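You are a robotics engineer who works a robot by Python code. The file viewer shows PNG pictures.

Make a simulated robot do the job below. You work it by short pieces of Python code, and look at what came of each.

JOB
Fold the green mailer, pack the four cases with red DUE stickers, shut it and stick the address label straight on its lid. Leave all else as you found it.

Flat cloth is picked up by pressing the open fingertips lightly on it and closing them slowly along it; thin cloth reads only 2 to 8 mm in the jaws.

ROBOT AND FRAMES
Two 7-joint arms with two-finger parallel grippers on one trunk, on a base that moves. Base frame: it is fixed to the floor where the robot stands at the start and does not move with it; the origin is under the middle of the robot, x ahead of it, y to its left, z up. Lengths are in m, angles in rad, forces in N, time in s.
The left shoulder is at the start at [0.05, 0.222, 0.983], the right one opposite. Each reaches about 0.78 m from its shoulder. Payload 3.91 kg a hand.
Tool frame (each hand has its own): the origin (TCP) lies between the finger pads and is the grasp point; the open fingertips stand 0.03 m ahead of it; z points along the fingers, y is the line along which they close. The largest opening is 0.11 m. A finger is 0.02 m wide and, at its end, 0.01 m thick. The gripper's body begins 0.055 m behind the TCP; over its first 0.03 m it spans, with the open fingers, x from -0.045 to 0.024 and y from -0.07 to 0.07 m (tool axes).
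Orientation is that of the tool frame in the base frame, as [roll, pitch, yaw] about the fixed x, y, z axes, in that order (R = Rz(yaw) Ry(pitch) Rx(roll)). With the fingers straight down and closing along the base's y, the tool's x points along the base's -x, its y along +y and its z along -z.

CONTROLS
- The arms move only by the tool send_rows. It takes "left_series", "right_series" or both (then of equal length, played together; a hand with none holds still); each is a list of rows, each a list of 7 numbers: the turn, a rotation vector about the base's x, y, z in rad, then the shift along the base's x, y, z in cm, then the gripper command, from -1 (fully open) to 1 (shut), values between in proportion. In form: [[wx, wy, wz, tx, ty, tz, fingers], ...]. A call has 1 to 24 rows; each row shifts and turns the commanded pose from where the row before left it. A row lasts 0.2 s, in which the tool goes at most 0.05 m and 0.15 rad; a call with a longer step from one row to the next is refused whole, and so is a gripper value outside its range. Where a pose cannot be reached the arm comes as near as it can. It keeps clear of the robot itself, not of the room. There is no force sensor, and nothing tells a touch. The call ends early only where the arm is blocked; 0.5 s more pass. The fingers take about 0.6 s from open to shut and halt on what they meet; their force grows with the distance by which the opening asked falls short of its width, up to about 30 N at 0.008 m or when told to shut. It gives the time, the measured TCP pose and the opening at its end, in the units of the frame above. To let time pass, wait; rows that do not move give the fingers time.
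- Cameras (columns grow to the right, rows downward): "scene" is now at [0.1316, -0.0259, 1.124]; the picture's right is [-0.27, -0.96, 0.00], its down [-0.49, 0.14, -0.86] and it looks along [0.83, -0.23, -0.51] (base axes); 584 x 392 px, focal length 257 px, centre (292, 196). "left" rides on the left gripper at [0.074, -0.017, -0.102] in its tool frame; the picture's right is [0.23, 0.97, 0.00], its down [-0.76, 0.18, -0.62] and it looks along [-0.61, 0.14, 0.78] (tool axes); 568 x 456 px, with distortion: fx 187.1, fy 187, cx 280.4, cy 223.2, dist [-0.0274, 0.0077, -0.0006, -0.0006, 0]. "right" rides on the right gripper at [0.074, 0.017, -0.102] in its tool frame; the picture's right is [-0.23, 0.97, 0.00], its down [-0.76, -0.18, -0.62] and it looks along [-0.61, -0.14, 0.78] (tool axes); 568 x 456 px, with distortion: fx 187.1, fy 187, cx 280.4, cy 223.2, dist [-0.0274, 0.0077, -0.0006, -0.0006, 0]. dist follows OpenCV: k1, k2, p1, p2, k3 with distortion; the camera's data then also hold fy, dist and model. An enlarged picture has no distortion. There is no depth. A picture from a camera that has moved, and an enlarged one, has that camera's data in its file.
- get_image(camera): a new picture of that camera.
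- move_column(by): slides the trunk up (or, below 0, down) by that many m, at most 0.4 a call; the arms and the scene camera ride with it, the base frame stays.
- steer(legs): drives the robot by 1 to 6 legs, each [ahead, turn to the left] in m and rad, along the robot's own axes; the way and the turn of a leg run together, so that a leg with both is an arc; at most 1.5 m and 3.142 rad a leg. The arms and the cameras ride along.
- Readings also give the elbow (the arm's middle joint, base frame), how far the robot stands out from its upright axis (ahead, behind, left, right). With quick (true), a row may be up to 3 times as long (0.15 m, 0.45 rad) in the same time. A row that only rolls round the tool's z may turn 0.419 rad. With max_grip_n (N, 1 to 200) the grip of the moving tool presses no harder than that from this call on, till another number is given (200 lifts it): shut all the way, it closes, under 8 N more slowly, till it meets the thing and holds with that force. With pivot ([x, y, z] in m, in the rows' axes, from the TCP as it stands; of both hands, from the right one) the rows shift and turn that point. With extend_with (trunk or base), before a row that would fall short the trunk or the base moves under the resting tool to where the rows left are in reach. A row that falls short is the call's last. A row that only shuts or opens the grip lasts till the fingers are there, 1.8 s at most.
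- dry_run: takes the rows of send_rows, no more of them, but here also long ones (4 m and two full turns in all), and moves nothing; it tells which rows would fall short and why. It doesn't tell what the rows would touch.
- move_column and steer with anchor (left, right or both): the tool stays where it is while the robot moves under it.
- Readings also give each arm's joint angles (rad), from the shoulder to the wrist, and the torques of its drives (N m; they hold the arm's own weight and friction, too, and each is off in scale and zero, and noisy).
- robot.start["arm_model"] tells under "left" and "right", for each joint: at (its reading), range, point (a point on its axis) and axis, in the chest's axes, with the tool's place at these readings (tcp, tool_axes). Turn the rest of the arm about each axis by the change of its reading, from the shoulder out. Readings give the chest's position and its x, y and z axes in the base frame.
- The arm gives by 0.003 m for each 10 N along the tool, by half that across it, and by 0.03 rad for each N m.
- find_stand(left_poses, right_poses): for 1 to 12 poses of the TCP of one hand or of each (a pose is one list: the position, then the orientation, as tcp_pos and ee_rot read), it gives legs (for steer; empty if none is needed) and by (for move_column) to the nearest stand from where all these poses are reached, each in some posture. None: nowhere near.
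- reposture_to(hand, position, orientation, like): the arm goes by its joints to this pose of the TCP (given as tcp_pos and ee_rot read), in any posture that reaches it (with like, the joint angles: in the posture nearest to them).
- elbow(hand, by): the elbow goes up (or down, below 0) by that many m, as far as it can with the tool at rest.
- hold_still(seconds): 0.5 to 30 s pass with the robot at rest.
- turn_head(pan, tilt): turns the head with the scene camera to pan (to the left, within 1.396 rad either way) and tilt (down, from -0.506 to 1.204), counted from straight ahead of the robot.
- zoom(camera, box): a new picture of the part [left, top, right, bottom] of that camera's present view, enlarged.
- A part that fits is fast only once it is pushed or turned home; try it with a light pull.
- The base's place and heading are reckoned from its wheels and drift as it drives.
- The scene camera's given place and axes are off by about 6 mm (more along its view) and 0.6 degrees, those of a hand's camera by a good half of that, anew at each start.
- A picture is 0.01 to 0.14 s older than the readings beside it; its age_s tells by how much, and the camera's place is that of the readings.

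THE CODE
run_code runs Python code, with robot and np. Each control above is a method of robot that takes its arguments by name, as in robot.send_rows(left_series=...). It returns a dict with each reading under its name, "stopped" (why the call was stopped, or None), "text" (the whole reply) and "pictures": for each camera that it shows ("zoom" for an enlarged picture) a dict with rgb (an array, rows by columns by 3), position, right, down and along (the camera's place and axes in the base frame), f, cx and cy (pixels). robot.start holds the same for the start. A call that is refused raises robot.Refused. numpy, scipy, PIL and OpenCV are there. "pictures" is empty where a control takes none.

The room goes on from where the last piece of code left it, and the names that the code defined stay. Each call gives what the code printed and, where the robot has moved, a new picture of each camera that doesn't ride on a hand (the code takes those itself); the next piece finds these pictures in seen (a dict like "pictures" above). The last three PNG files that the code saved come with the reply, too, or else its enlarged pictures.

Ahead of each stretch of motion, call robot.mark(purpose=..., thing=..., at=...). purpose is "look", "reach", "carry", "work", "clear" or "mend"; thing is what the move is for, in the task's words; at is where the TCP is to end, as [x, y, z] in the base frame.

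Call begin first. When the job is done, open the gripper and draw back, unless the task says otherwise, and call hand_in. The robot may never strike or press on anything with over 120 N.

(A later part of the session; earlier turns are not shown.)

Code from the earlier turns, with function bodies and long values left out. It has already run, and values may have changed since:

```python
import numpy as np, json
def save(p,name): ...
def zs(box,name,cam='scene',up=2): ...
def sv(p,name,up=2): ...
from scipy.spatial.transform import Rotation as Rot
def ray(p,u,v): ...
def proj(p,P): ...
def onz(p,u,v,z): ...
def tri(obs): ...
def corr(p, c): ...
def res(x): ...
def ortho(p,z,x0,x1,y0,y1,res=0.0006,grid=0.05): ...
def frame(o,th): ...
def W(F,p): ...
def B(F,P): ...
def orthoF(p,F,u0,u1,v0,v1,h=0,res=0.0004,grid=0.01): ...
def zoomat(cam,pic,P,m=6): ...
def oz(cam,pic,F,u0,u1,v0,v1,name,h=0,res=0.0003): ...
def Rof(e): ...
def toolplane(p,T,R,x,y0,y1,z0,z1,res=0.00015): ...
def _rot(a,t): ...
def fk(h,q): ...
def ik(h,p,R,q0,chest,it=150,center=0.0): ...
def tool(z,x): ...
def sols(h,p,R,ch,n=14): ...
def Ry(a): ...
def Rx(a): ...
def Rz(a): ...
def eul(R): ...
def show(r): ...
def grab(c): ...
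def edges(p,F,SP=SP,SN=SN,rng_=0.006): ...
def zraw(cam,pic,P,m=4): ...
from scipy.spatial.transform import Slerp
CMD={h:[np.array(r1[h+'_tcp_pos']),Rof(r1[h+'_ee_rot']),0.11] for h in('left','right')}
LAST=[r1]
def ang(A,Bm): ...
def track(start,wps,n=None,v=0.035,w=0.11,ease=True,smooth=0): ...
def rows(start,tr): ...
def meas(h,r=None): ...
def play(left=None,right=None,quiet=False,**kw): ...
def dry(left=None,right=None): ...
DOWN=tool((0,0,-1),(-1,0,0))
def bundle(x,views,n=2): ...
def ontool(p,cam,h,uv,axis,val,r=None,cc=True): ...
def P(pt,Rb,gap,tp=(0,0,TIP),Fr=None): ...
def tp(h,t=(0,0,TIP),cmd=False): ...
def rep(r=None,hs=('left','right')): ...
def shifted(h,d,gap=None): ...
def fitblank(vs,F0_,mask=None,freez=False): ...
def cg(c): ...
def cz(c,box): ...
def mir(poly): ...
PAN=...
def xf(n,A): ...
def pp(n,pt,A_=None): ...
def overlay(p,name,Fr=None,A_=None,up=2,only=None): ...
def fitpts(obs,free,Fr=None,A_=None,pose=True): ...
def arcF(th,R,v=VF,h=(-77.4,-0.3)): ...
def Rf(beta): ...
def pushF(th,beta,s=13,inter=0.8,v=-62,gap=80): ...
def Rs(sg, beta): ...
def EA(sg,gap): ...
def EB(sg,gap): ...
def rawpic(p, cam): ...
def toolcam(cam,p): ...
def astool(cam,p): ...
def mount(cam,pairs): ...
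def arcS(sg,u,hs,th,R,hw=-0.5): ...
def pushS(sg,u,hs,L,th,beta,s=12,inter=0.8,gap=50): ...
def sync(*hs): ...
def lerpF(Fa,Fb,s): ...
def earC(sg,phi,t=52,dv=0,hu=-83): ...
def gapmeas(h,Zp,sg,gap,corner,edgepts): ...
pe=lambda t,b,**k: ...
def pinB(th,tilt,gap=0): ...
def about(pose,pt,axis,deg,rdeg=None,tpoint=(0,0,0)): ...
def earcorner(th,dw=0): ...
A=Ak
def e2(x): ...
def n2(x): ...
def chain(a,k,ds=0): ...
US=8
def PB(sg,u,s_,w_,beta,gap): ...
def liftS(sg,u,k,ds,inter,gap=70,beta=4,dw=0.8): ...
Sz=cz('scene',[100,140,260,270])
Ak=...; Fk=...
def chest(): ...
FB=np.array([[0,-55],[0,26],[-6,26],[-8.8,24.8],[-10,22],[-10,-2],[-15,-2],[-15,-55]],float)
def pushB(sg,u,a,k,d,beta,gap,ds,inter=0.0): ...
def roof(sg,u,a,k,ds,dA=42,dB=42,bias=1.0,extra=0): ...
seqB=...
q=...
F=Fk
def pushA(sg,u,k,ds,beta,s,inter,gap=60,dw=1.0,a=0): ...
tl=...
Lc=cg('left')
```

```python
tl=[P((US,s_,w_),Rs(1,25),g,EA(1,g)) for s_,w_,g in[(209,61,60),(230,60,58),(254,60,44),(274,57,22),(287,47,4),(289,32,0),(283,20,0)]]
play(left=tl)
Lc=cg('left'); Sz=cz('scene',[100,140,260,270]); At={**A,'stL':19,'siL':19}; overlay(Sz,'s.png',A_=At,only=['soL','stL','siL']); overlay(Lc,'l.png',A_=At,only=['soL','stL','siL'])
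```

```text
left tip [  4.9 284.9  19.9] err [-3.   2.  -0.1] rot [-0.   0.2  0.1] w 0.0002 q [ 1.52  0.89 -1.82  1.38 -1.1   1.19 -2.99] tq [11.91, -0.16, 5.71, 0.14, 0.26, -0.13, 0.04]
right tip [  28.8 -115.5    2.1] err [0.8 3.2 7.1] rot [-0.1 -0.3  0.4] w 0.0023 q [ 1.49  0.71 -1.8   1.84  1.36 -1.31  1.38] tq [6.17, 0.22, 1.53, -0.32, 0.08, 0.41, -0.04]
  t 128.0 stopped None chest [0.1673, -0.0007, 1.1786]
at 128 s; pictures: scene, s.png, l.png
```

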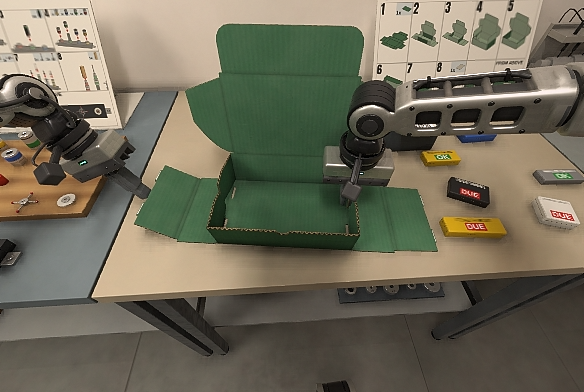

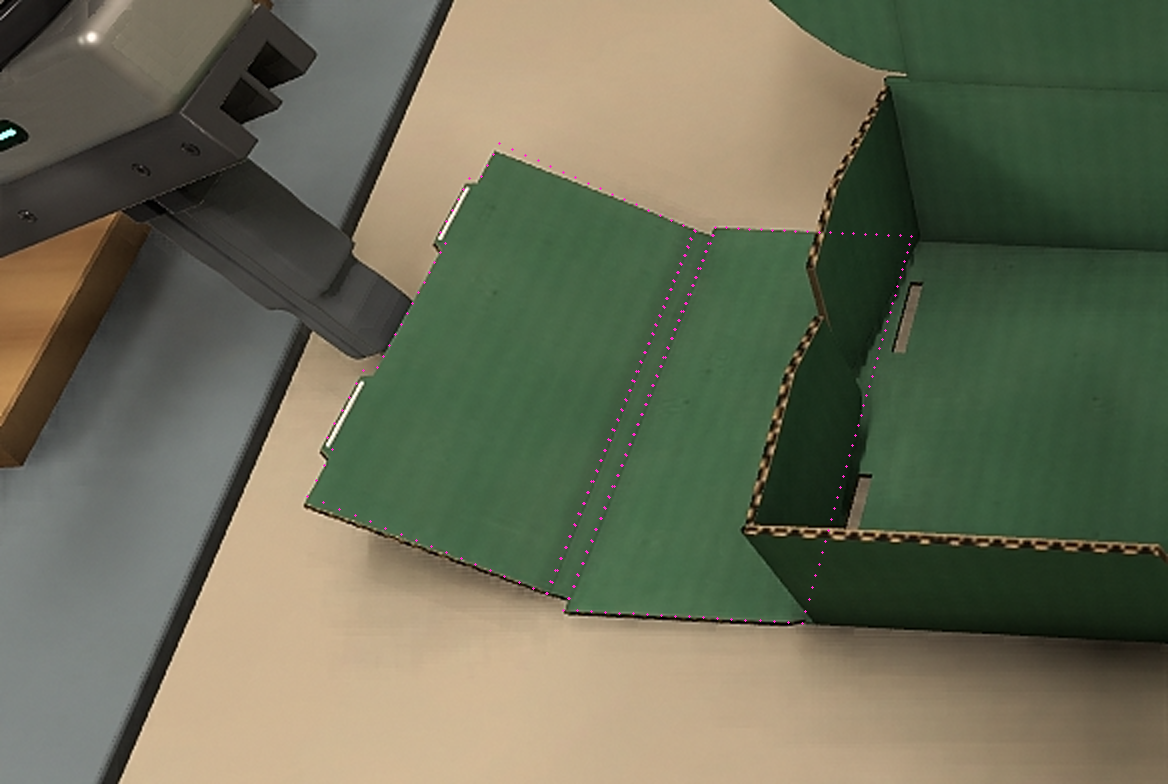

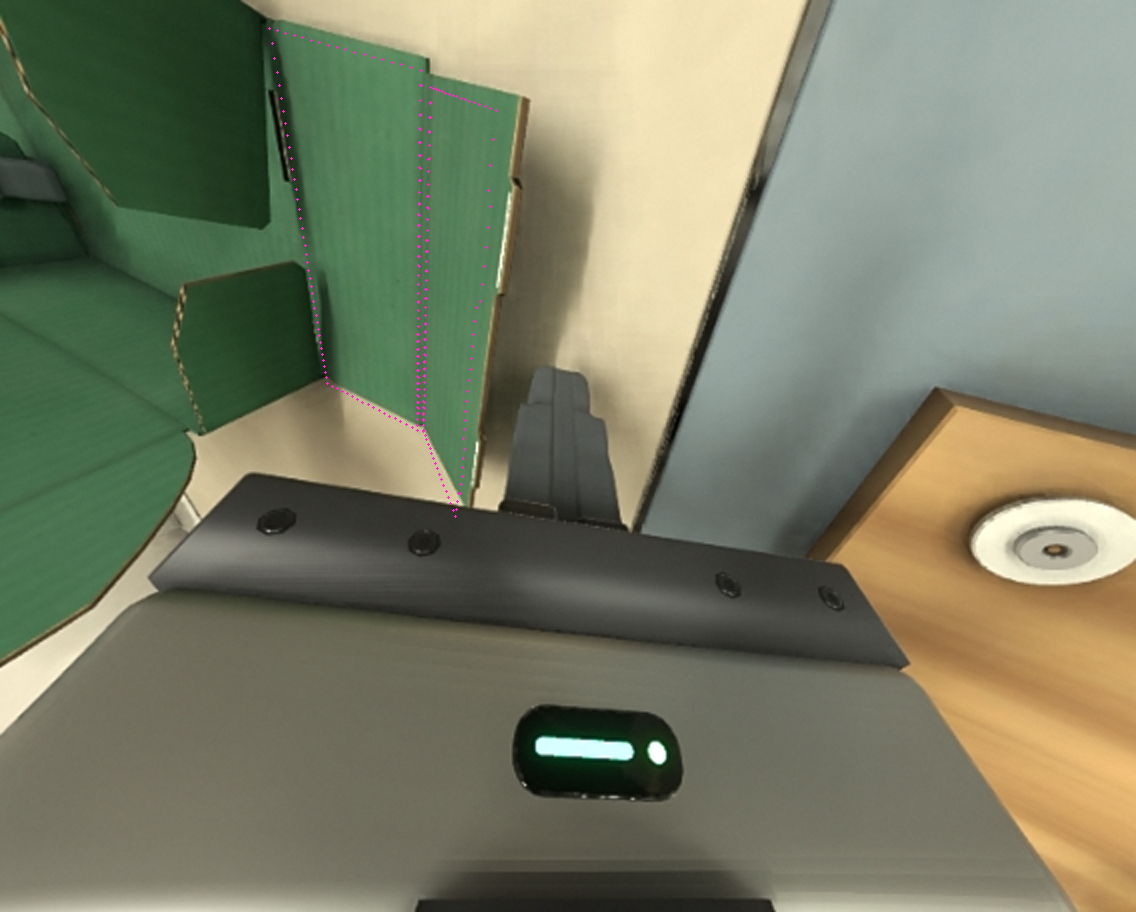

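```python
seqB=[(0,33,48,25,0),(6,40,48,25,0),(15,45,48,27,10),(26,50,48,30,28),(38,56,48,33,48),(50,63,47,36,66),(61,70,46,39,78),(70,76,45,41,82)]
tl=[PB(1,US,274,15,25,0)]+[pushB(1,US,*s_,2.8) for s_ in seqB]
robot.mark(purpose='work',thing='fold the left side wall of the mailer over the ears',at=tl[-1][0].tolist())
play(left=tl)
Lc=cg('left'); Sz=cz('scene',[130,110,290,260]); At={**A,'soL':70,'stL':38,'siL':38}; overlay(Sz,'s.png',A_=At,only=['soL','stL','siL']); overlay(Lc,'l.png',A_=At,only=['soL','stL','siL'])
```

```text
left tip [  6.5 144.1  74.7] err [-1.6  1.3  1. ] rot [ 0.1 -0.1  0.2] w 0.0815 q [ 1.49  0.8  -1.7   1.56 -0.94  1.05 -2.81] tq [11.24, 0.05, 6.06, 0.86, 0.49, -0.03, -0.05]
right tip [  28.8 -115.3    2.1] err [0.8 3.5 7.1] rot [-0.1 -0.3  0.2] w 0.0025 q [ 1.49  0.71 -1.8   1.84  1.36 -1.31  1.38] tq [6.18, 0.69, 1.47, -0.18, 0.11, 0.43, -0.13]
  t 130.1 stopped None chest [0.1673, -0.0001, 1.1796]
at 130 s; pictures: scene, s.png, l.png
```

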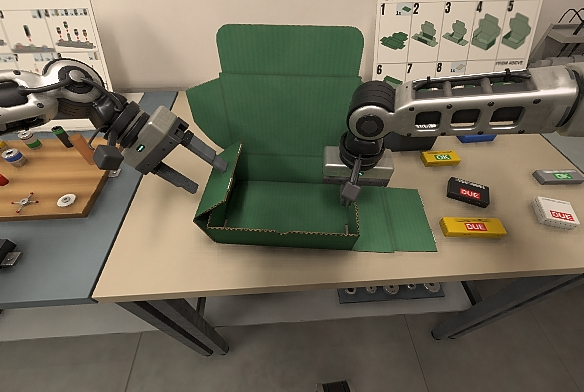

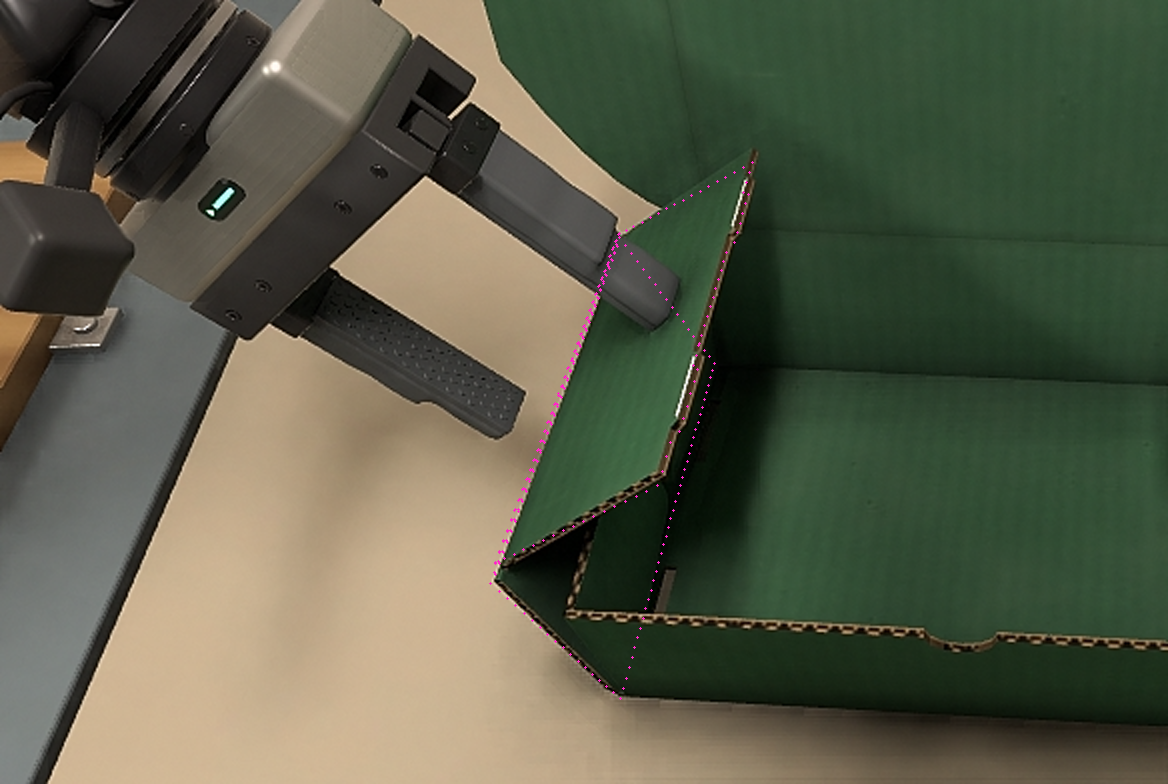

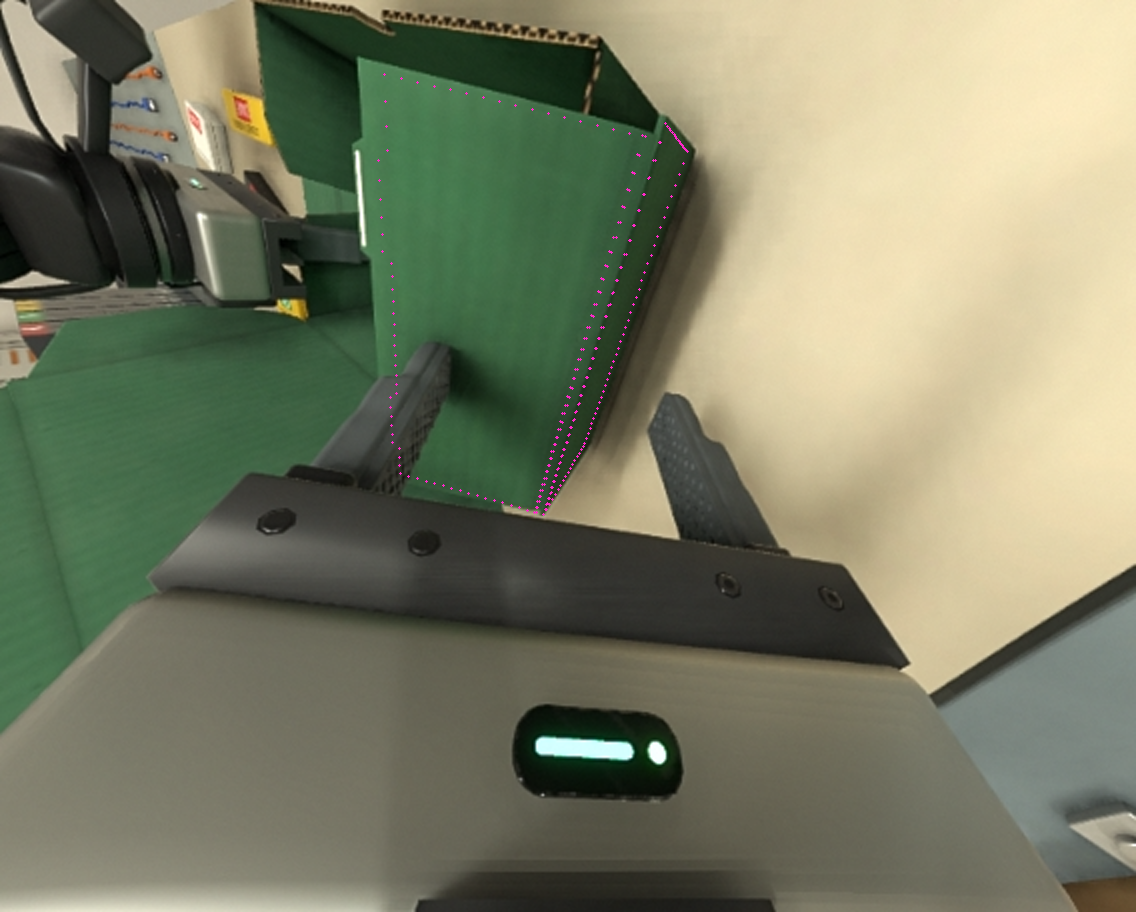

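```python
tl=[pushB(1,US,*s_,2.8) for s_ in[(76,79,45,43,81),(83,84,45,44,77),(88,88,45,45,72)]]+[roof(1,US,90,k,2.8,dB=45) for k in(93,104,116,128,138)]
play(left=tl)
Lc=cg('left'); Sz=cz('scene',[150,130,290,260]); At={**A,'soL':90,'stL':69,'siL':69}; overlay(Sz,'s.png',A_=At,only=['soL','stL','siL']); overlay(Lc,'l.png',A_=At,only=['soL','stL','siL'])
```

```text
left tip [  8.4 106.9  55.3] err [ 0.1  1.  18.8] rot [-2.  -0.7 -0. ] w 0.0426 q [ 1.69  0.56 -1.91  1.63 -1.23  1.03 -2.4 ] tq [0.62, -3.48, -5.06, -0.72, -1.88, 0.39, 0.03]
right tip [  29.1 -115.5    2. ] err [1.1 3.2 7. ] rot [ 0.  -0.4 -0.2] w 0.0025 q [ 1.49  0.71 -1.8   1.83  1.36 -1.31  1.38] tq [6.51, 1.05, 1.22, 3.04, 0.81, -0.17, -0.12]
  t 132.2 stopped None chest [0.1647, -0.0003, 1.1797]
at 132 s; pictures: scene, s.png, l.png
```

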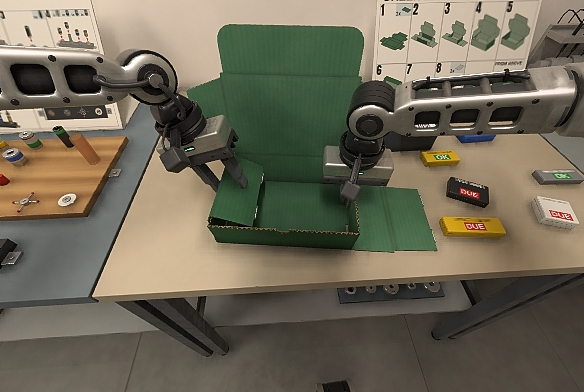

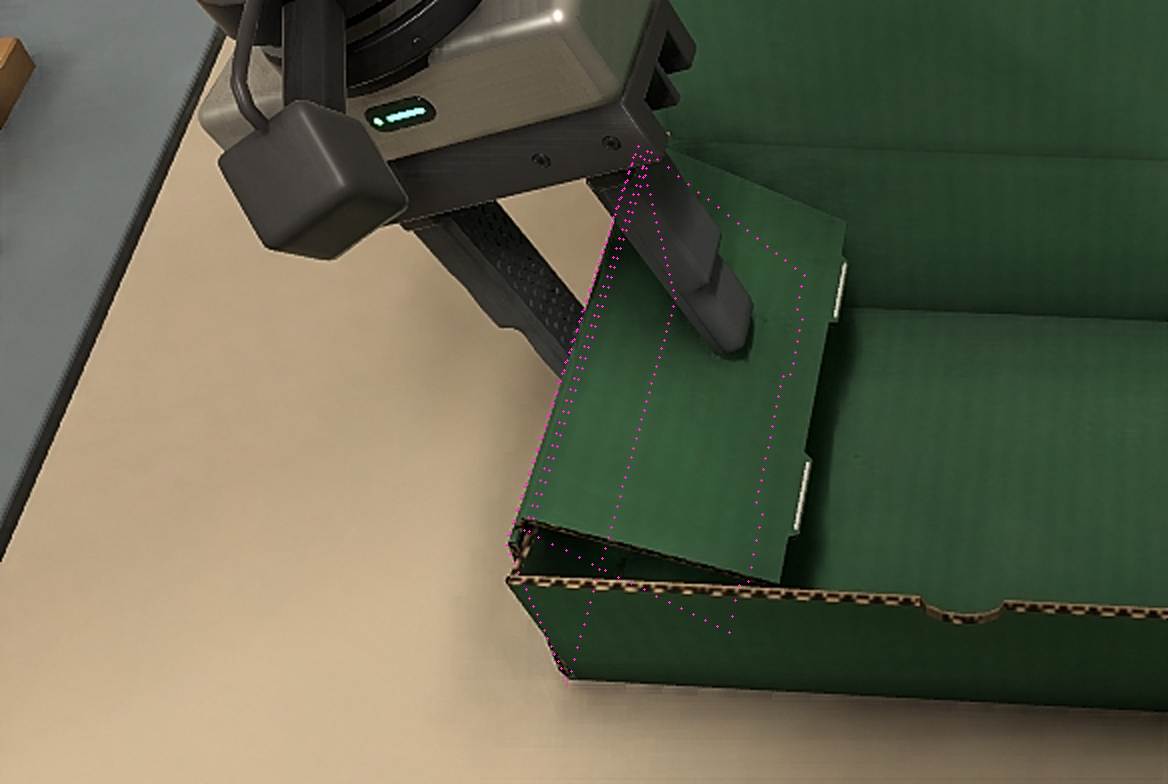

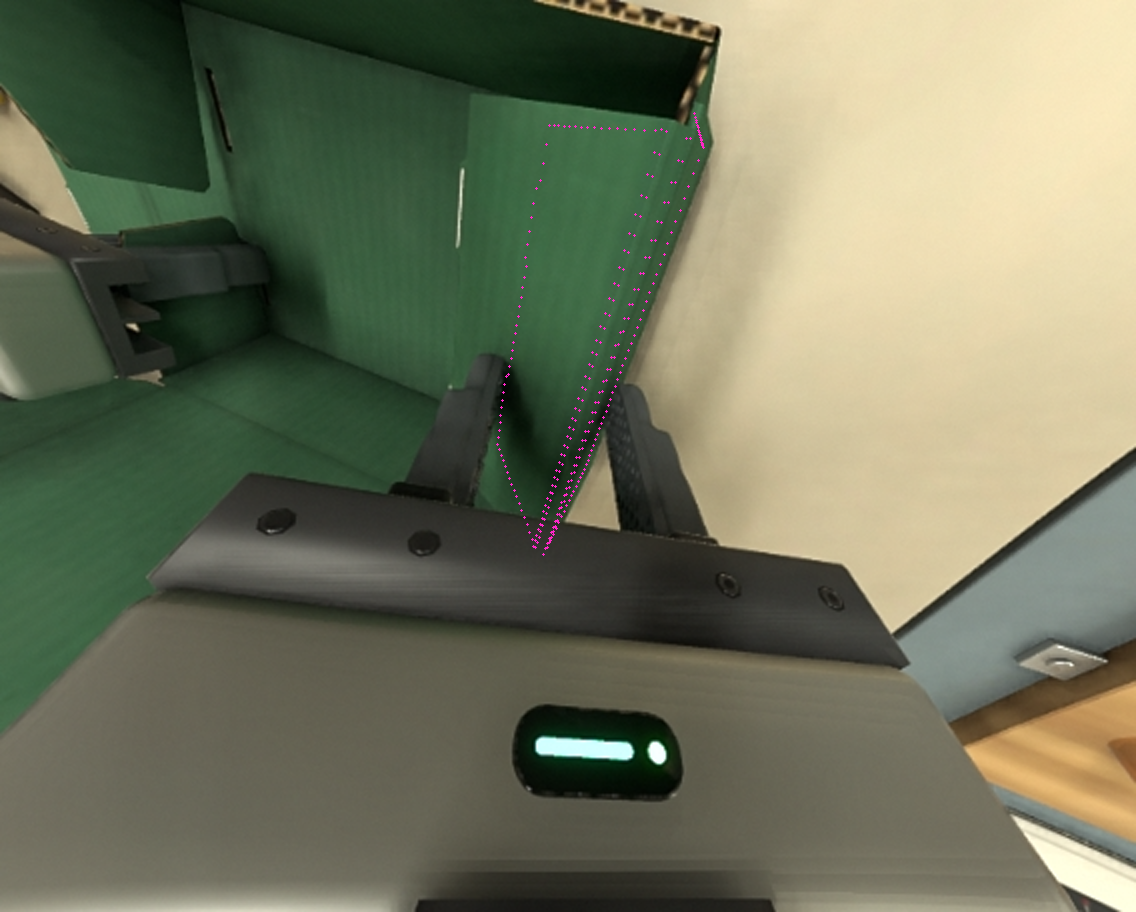

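```python
Rc=cg('right'); sv(Rc,'r.png')
sv(cz('left',[320,0,390,90]),'l.png',2)
sv(cz('scene',[195,195,255,245]),'s.png',2)
```

```text
at 132 s; pictures: r.png, l.png, s.png
```

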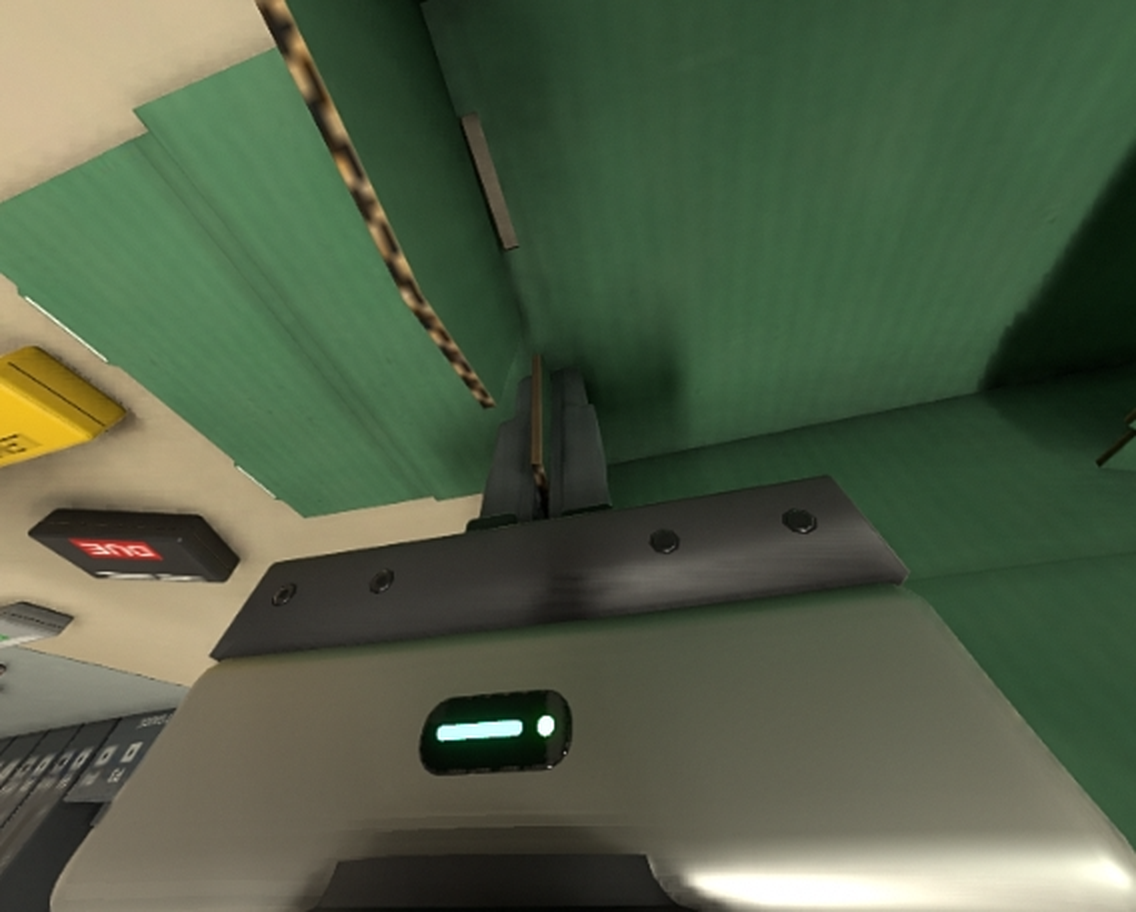

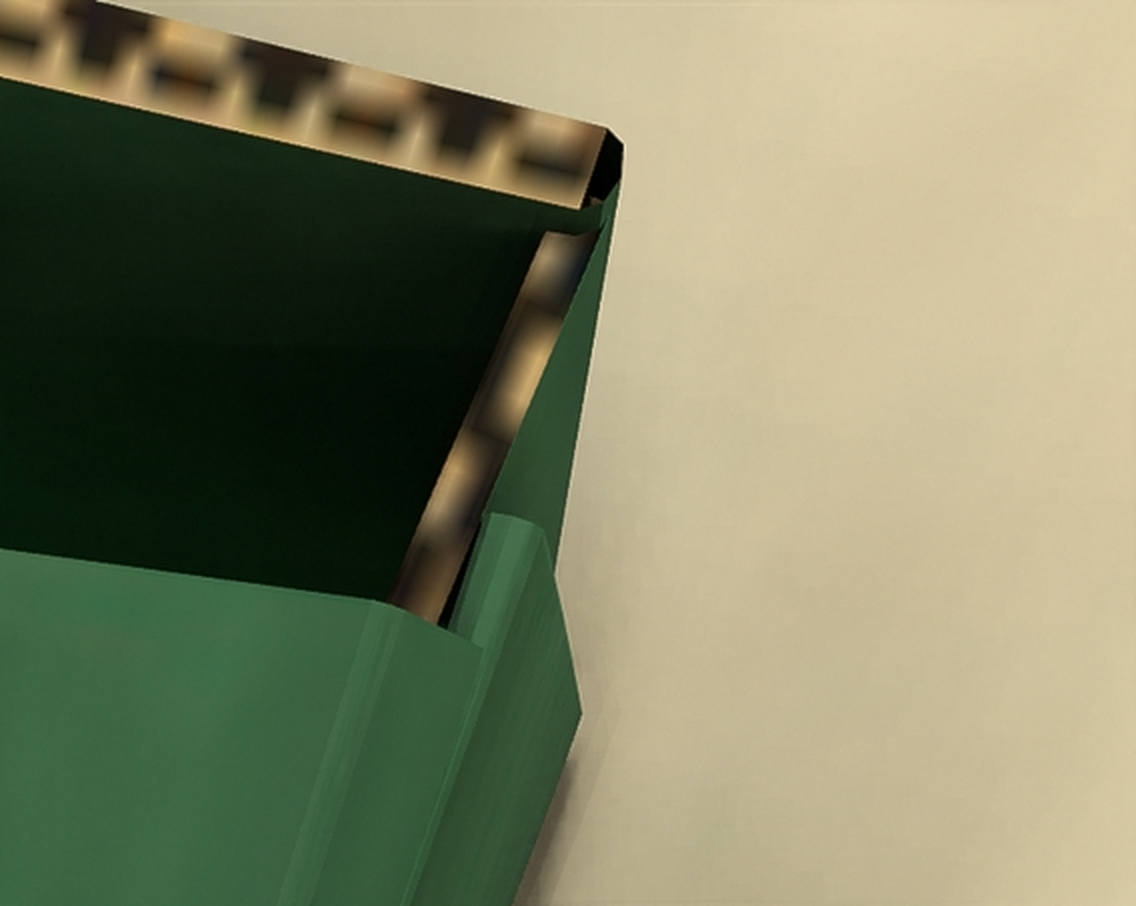

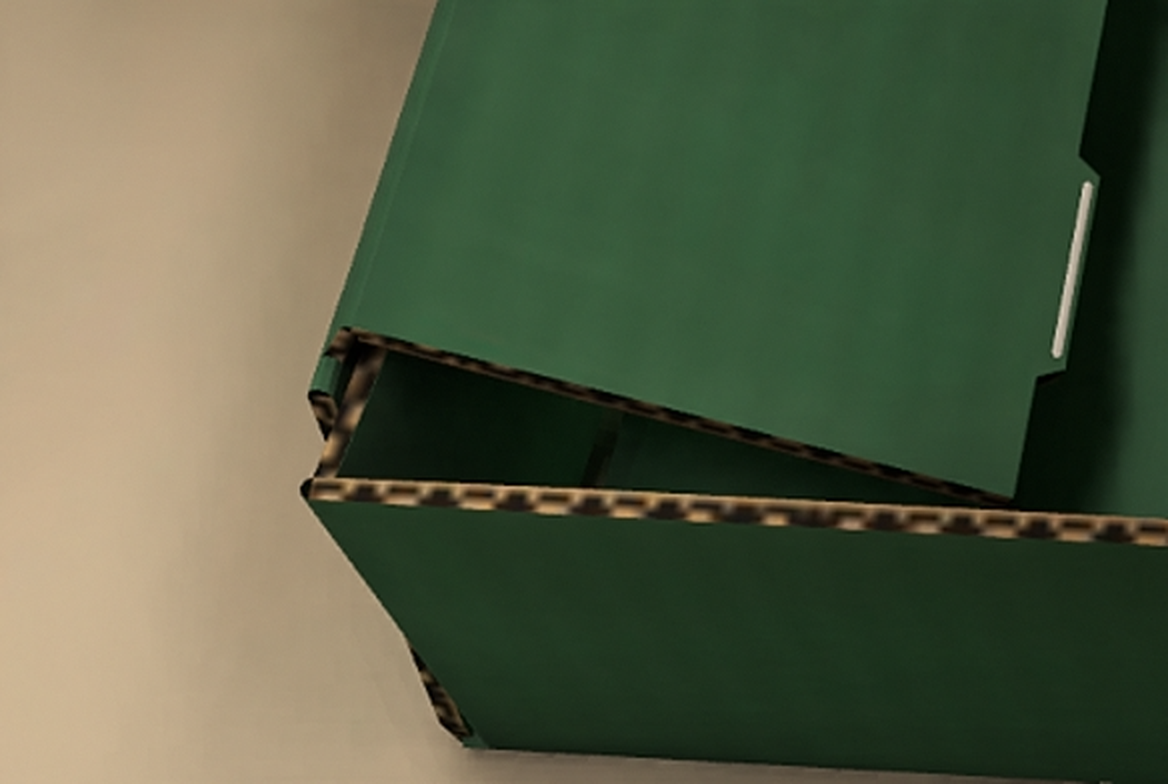

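```python
tl=[roof(1,US,90,k,2.8,dB=45) for k in(124,106,92)]+[pushB(1,US,*s_,2.8) for s_ in[(80,82,45,43,76),(66,72,46,39,64),(52,60,47,34,40),(42,50,48,29,16)]]
RFW=Ry(-22)@DOWN
tl+=[PB(1,US,212,92,24,0)]
tl+=track(tl[-1],[P((-50,218,92),Ry(-6)@Rs(1,16),0),P((-112,190,82),Ry(-16)@Rs(1,8),0),P((-122,120,66),RFW,0),P((-108,85,56),RFW,0)],n=8,smooth=1)
robot.mark(purpose='mend',thing='push the front wall of the mailer upright',at=tl[-1][0].tolist())
dry(left=tl); play(left=tl)
Lc=cg('left'); sv(Lc,'l.png'); Sz=cz('scene',[130,110,440,300]); overlay(Sz,'s.png',A_={**A,'soL':42,'stL':24,'siL':24}); sv(cg('right'),'r.png',1.5)
```

```text
every row is in reach
Traceback (most recent call last):
  File "code74", line 7, in <module>
    dry(left=tl); play(left=tl)
                  ~~~~^^^^^^^^^
  File "code13", line 47, in play
    r=robot.send_rows(**{h+'_series':rows(CMD[h],t[a:b]) for h,t in trs.items()},**kw)
Refused: row 2 steps farther than a row can; nothing moved
at 132 s; pictures: scene
```

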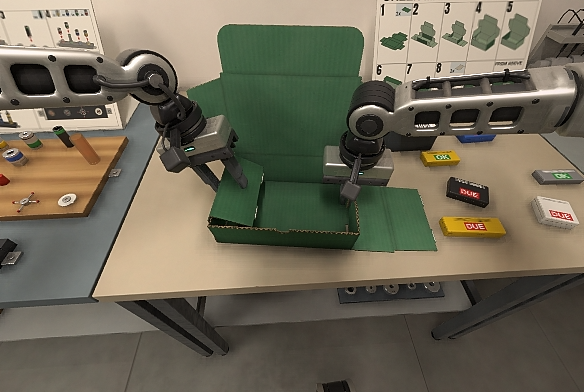

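```python
_play=play
def mid(a,b,s): return [a[0]+(b[0]-a[0])*s,Slerp([0,1],Rot.from_matrix([a[1],b[1]]))(s).as_matrix(),a[2]+(b[2]-a[2])*s]
def play(left=None,right=None,**kw):
    trs={h:list(t) for h,t in(('left',left),('right',right)) if t}; n=max(len(t) for t in trs.values())
    for t in trs.values(): t+=[t[-1]]*(n-len(t))
    out={h:[] for h in trs}; prev={h:CMD[h] for h in trs}
    for i in range(n):
        m=int(np.ceil(max(max(np.linalg.norm(trs[h][i][0]-prev[h][0])/0.049,ang(trs[h][i][1],prev[h][1])/0.147,1e-6) for h in trs)))
        for h in trs:
            out[h]+=[mid(prev[h],trs[h][i],(j+1)/m) for j in range(m)]; prev[h]=trs[h][i]
    return _play(**out,**kw)
tl[:3]=[roof(1,US,90,k,2.8,dB=45) for k in(123,107,92)]
play(left=tl)
Lc=cg('left'); sv(Lc,'l.png'); Sz=cz('scene',[130,110,440,300]); overlay(Sz,'s.png',A_={**A,'soL':42,'stL':24,'siL':24}); sv(cg('right'),'r.png',1.5)
```

```text
left tip [-109.7   87.4   55.7] err [-1.8  2.4 -0.3] rot [-0.  -0.2  0.2] w 0.0001 q [ 1.68  0.52 -1.92  2.38 -2.11  1.36 -1.37] tq [10.16, 0.22, 5.19, 0.64, -0.34, -0.08, -0.05]
right tip [  29.5 -116.     2.4] err [1.5 2.8 7.4] rot [-0.2 -0.3 -0. ] w 0.0025 q [ 1.48  0.71 -1.78  1.83  1.35 -1.32  1.38] tq [6.49, 0.4, 1.31, 0.4, 0.02, 0.07, -0.14]
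  t 136.4 stopped None chest [0.1668, 0.0002, 1.1791]
at 136 s; pictures: scene, l.png, s.png, r.png
```

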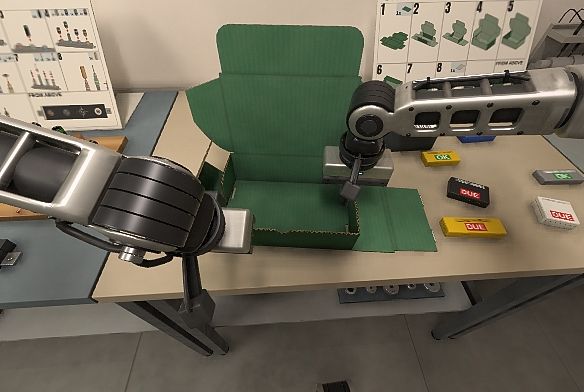

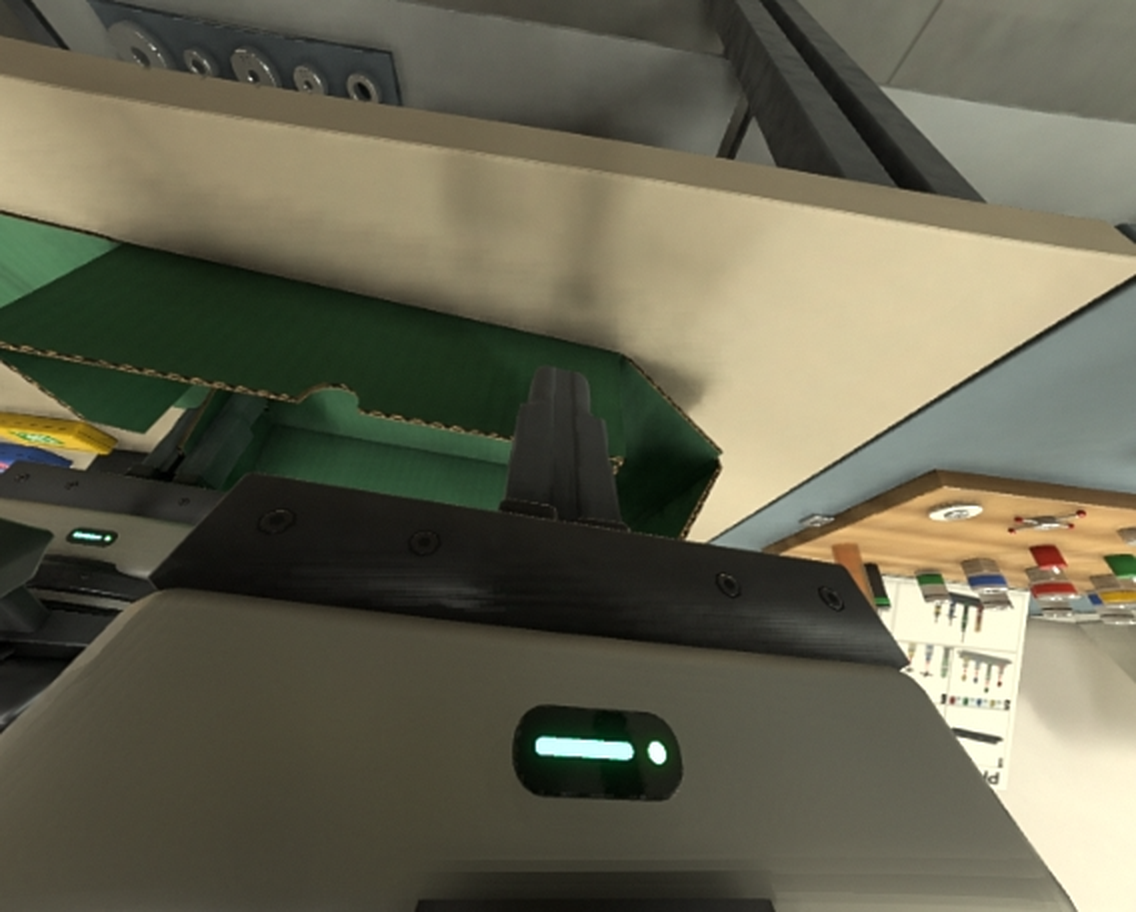

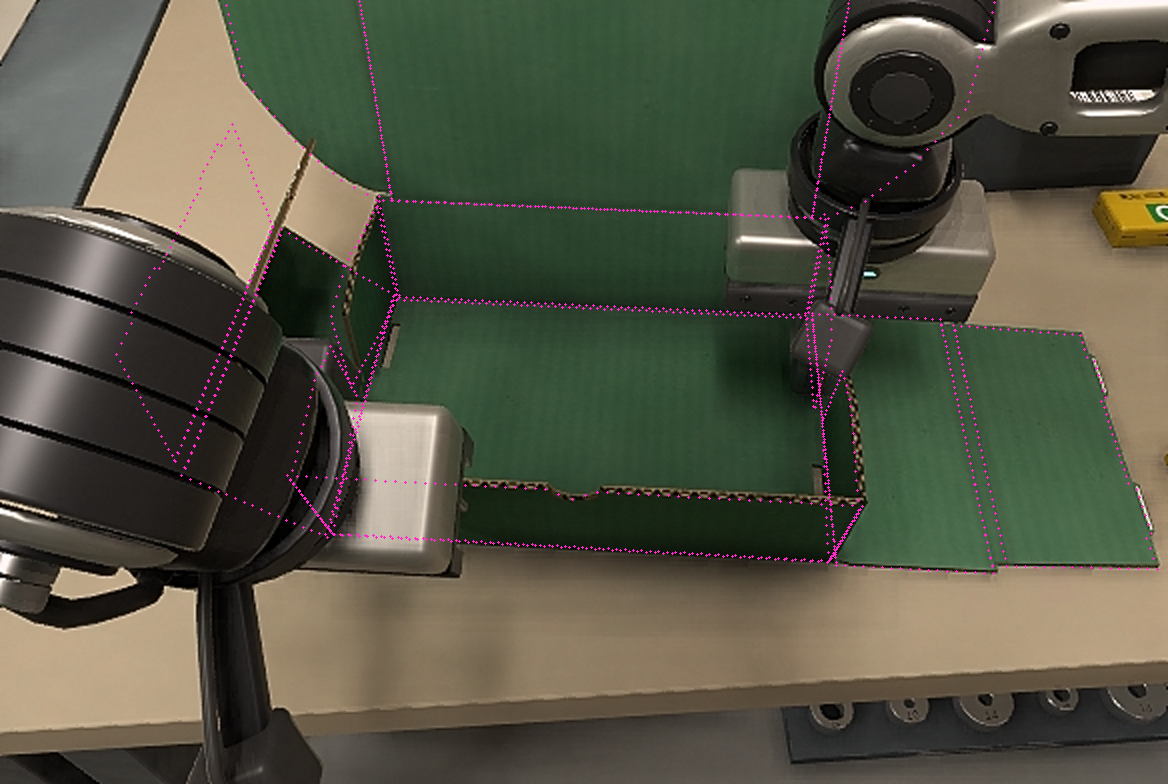

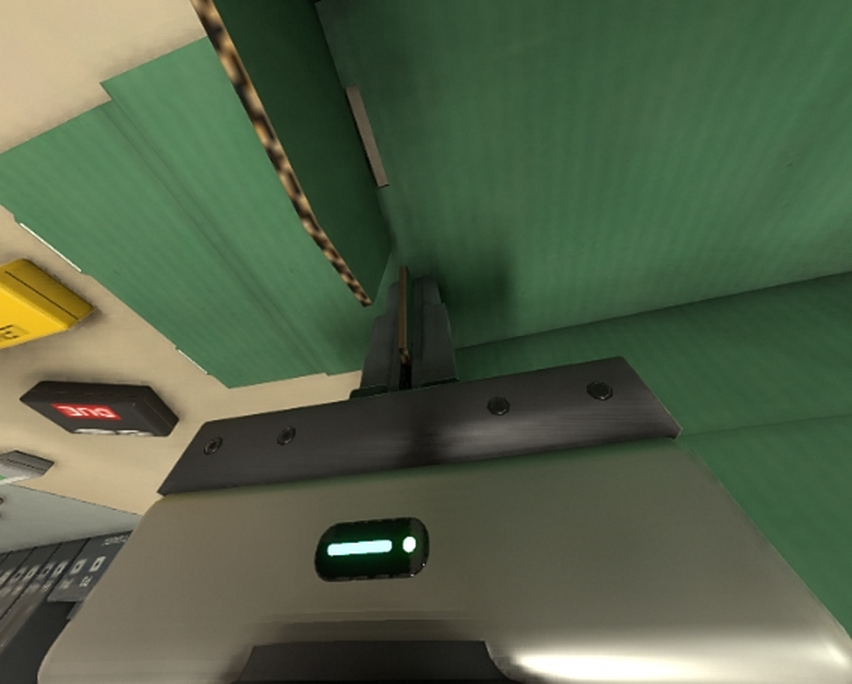

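```python
import inspect
print(F,A)
s=cg('scene'); l=cg('left'); r=cg('right')
sv(s,'s.png',2); sv(l,'l.png',2); sv(r,'r.png',2)
```

```text
{'o': array([ 0.5953, -0.0379,  0.8661]), 'R': array([[ 0.9821,  0.1883,  0.    ],
       [-0.1883,  0.9821, -0.    ],
       [-0.    ,  0.    ,  1.    ]]), 'th': np.float64(-0.1894550815681632)} {'floor': 0.0, 'front': np.float64(79.71235496617835), 'back': np.float64(86.10736092978209), 'lid': np.float64(-5.176375154668653), 'tuck': 0.0, 'feL': np.float64(88.2973945974869), 'beL': np.float64(82.08613333088036), 'duL': 0.0, 'soL': 0.0, 'stL': 0.0, 'siL': 0.0, 'feR': np.float64(89.47451850080441), 'beR': 91, 'duR': 0.0, 'soR': 0.0, 'stR': 0.0, 'siR': 0.0}
at 136 s; pictures: s.png, l.png, r.png
```

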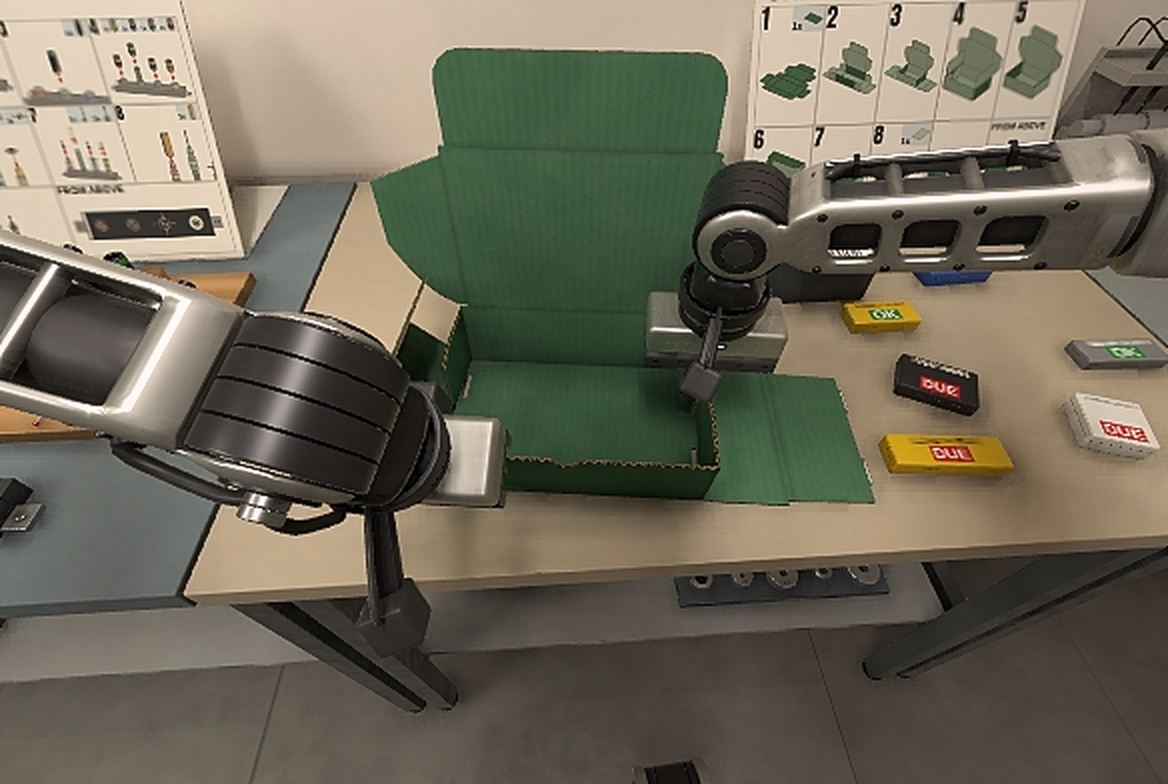

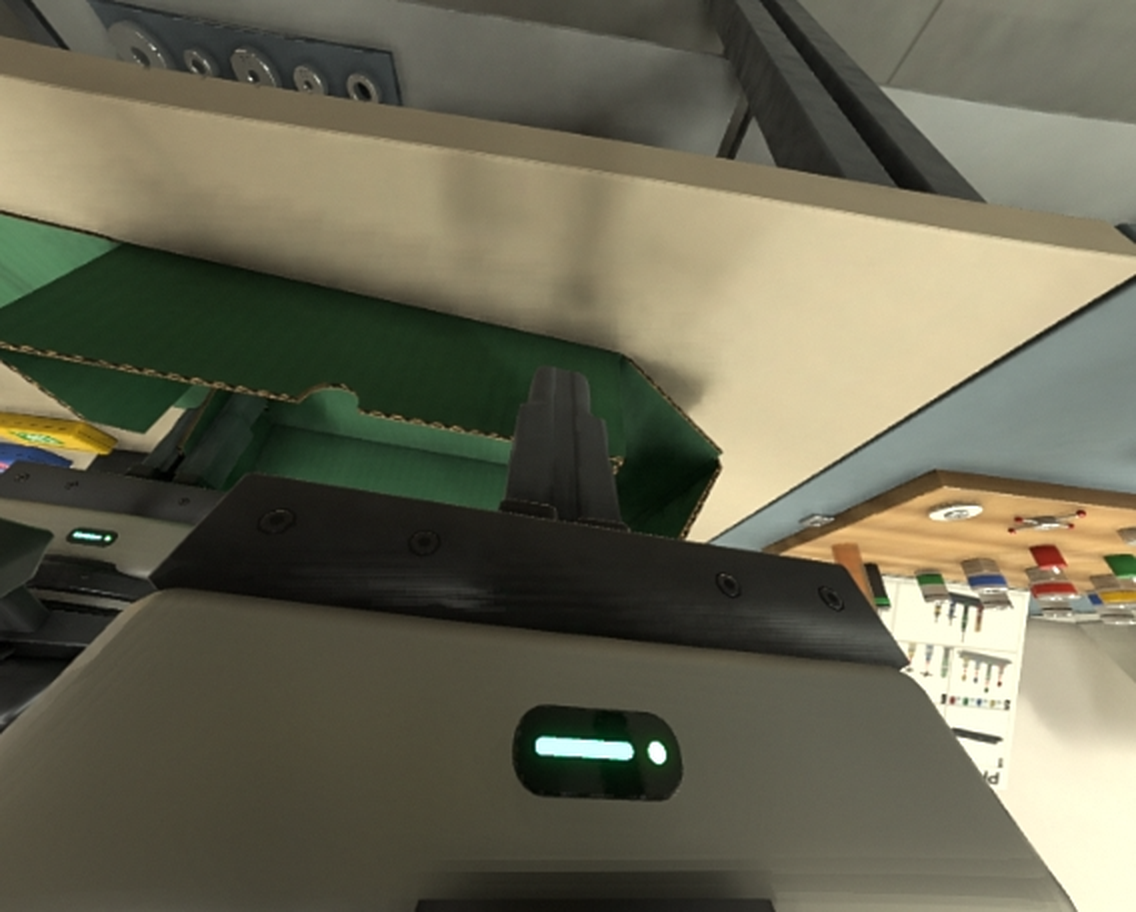

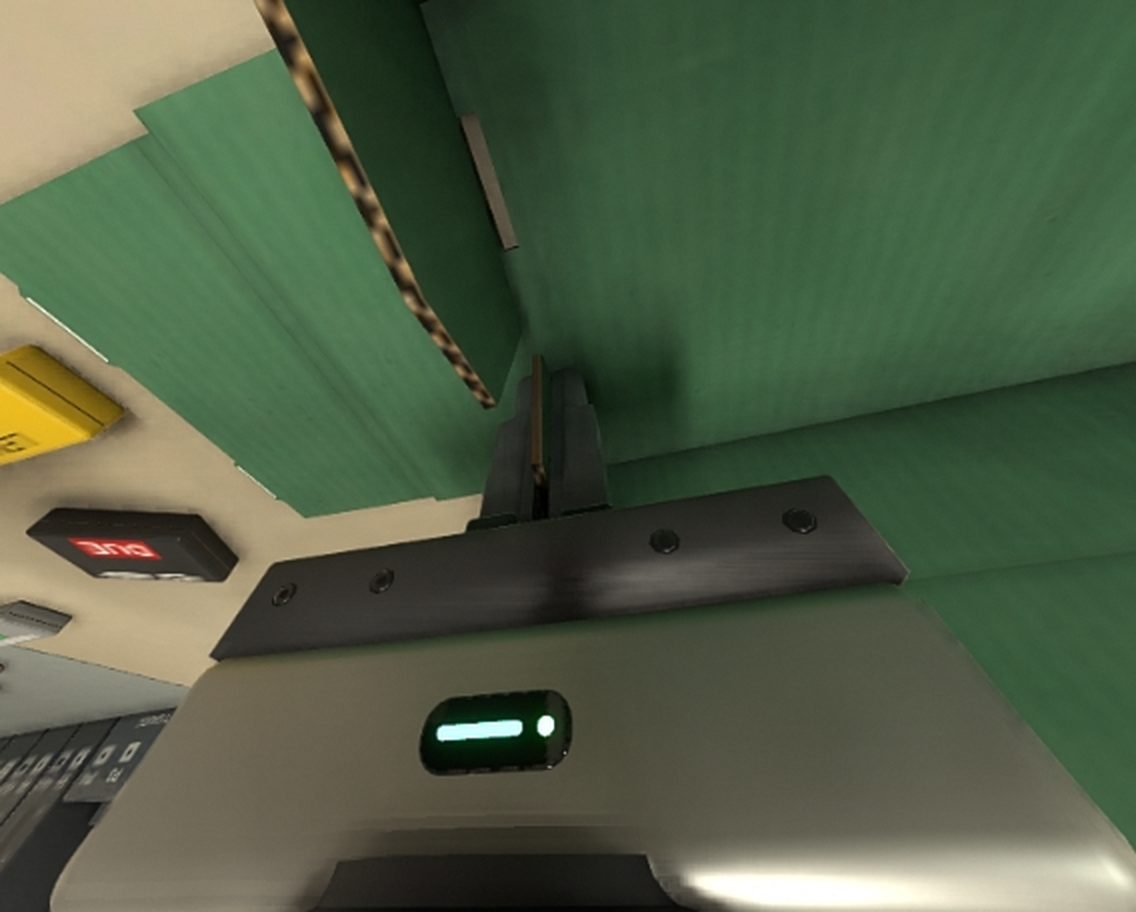

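```python
A.update(soL=45,stL=32,siL=32)
for n in PAN: print(n,PAN[n])
print(FB)
z=cz('scene',[170,120,290,220]); sv(z,'z.png',1.5); print(z['rgb'].shape)
overlay(l,'l.png'); overlay(s,'s.png'); rep()
```

```text
floor (None, None, None, [(-79.2, -122.6), (-79.2, 122.6), (79.2, 122.6), (79.2, -122.6)])
front ('floor', (-79.2, 0), (-1, 0), [(-79.2, -120), (-151.7, -120), (-151.7, -11), (-142, 0), (-151.7, 11), (-151.7, 120), (-79.2, 120)])
back ('floor', (79.2, 0), (1, 0), [(79.2, -120), (151.7, -120), (151.7, 120), (79.2, 120)])
lid ('back', (151.7, 0), (1, 0), [(151.7, -111.4), (304, -111.4), (304, 111.4), (151.7, 111.4)])
tuck ('lid', (304, 0), (1, 0), [(304, -107), (355, -107), (366, -102), (371, -90), (371, 90), (366, 102), (355, 107), (304, 107)])
feL ('front', (0, 120), (0, 1), [(-81.5, 120), (-81.5, 191), (-84.5, 194.1), (-134.2, 194.1), (-146.4, 169.4), (-149.9, 120)])
beL ('back', (0, 120), (0, 1), [(81.5, 120), (81.5, 191), (84.5, 194.1), (134.2, 194.1), (146.4, 169.4), (149.9, 120)])
duL ('lid', (0, 111.4), (0, 1), [(153, 111.4), (155, 124), (163, 137), (185, 157), (216, 175.3), (276, 175.3), (298, 111.4)])
soL ('floor', (0, 122.6), (0, 1), [(-80.5, 122.6), (-80.5, 196.1), (80.5, 196.1), (80.5, 122.6)])
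stL ('soL', (0, 196.1), (0, 1), [(-76.5, 196.1), (-76.5, 203), (76.5, 203), (76.5, 196.1)])
siL ('stL', (0, 203), (0, 1), [(-76.4, 203), (-73.3, 273.4), (-57, 273.4), (-54, 276.3), (-29, 276.3), (-26, 273.4), (26, 273.4), (29, 276.3), (54, 276.3), (57, 273.4), (73.3, 273.4), (76.4, 203)])
feR ('front', (0, -120), (0, -1), [(-81.5, -120), (-81.5, -191), (-84.5, -194.1), (-134.2, -194.1), (-146.4, -169.4), (-149.9, -120)])
beR ('back', (0, -120), (0, -1), [(81.5, -120), (81.5, -191), (84.5, -194.1), (134.2, -194.1), (146.4, -169.4), (149.9, -120)])
duR ('lid', (0, -111.4), (0, -1), [(153, -111.4), (155, -124), (163, -137), (185, -157), (216, -175.3), (276, -175.3), (298, -111.4)])
soR ('floor', (0, -122.6), (0, -1), [(-80.5, -122.6), (-80.5, -196.1), (80.5, -196.1), (80.5, -122.6)])
stR ('soR', (0, -196.1), (0, -1), [(-76.5, -196.1), (-76.5, -203), (76.5, -203), (76.5, -196.1)])
siR ('stR', (0, -203), (0, -1), [(-76.4, -203), (-73.3, -273.4), (-57, -273.4), (-54, -276.3), (-29, -276.3), (-26, -273.4), (26, -273.4), (29, -276.3), (54, -276.3), (57, -273.4), (73.3, -273.4), (76.4, -203)])
[[  0.  -55. ]
 [  0.   26. ]
 [ -6.   26. ]
 [ -8.8  24.8]
 [-10.   22. ]
 [-10.   -2. ]
 [-15.   -2. ]
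 [-15.  -55. ]]
(392, 584, 3)
 left tip [-109.7   87.4   55.7] err [-1.8  2.4 -0.3] rot [-0.  -0.2  0.2] w 0.0001 q [ 1.68  0.52 -1.92  2.38 -2.11  1.36 -1.37] tq [10.16, 0.22, 5.19, 0.64, -0.34, -0.08, -0.05]
right tip [  29.5 -116.     2.4] err [1.5 2.8 7.4] rot [-0.2 -0.3 -0. ] w 0.0025 q [ 1.48  0.71 -1.78  1.83  1.35 -1.32  1.38] tq [6.49, 0.4, 1.31, 0.4, 0.02, 0.07, -0.14]
  t 136.4 stopped None chest [0.1668, 0.0002, 1.1791]
at 136 s; pictures: z.png, l.png, s.png
```

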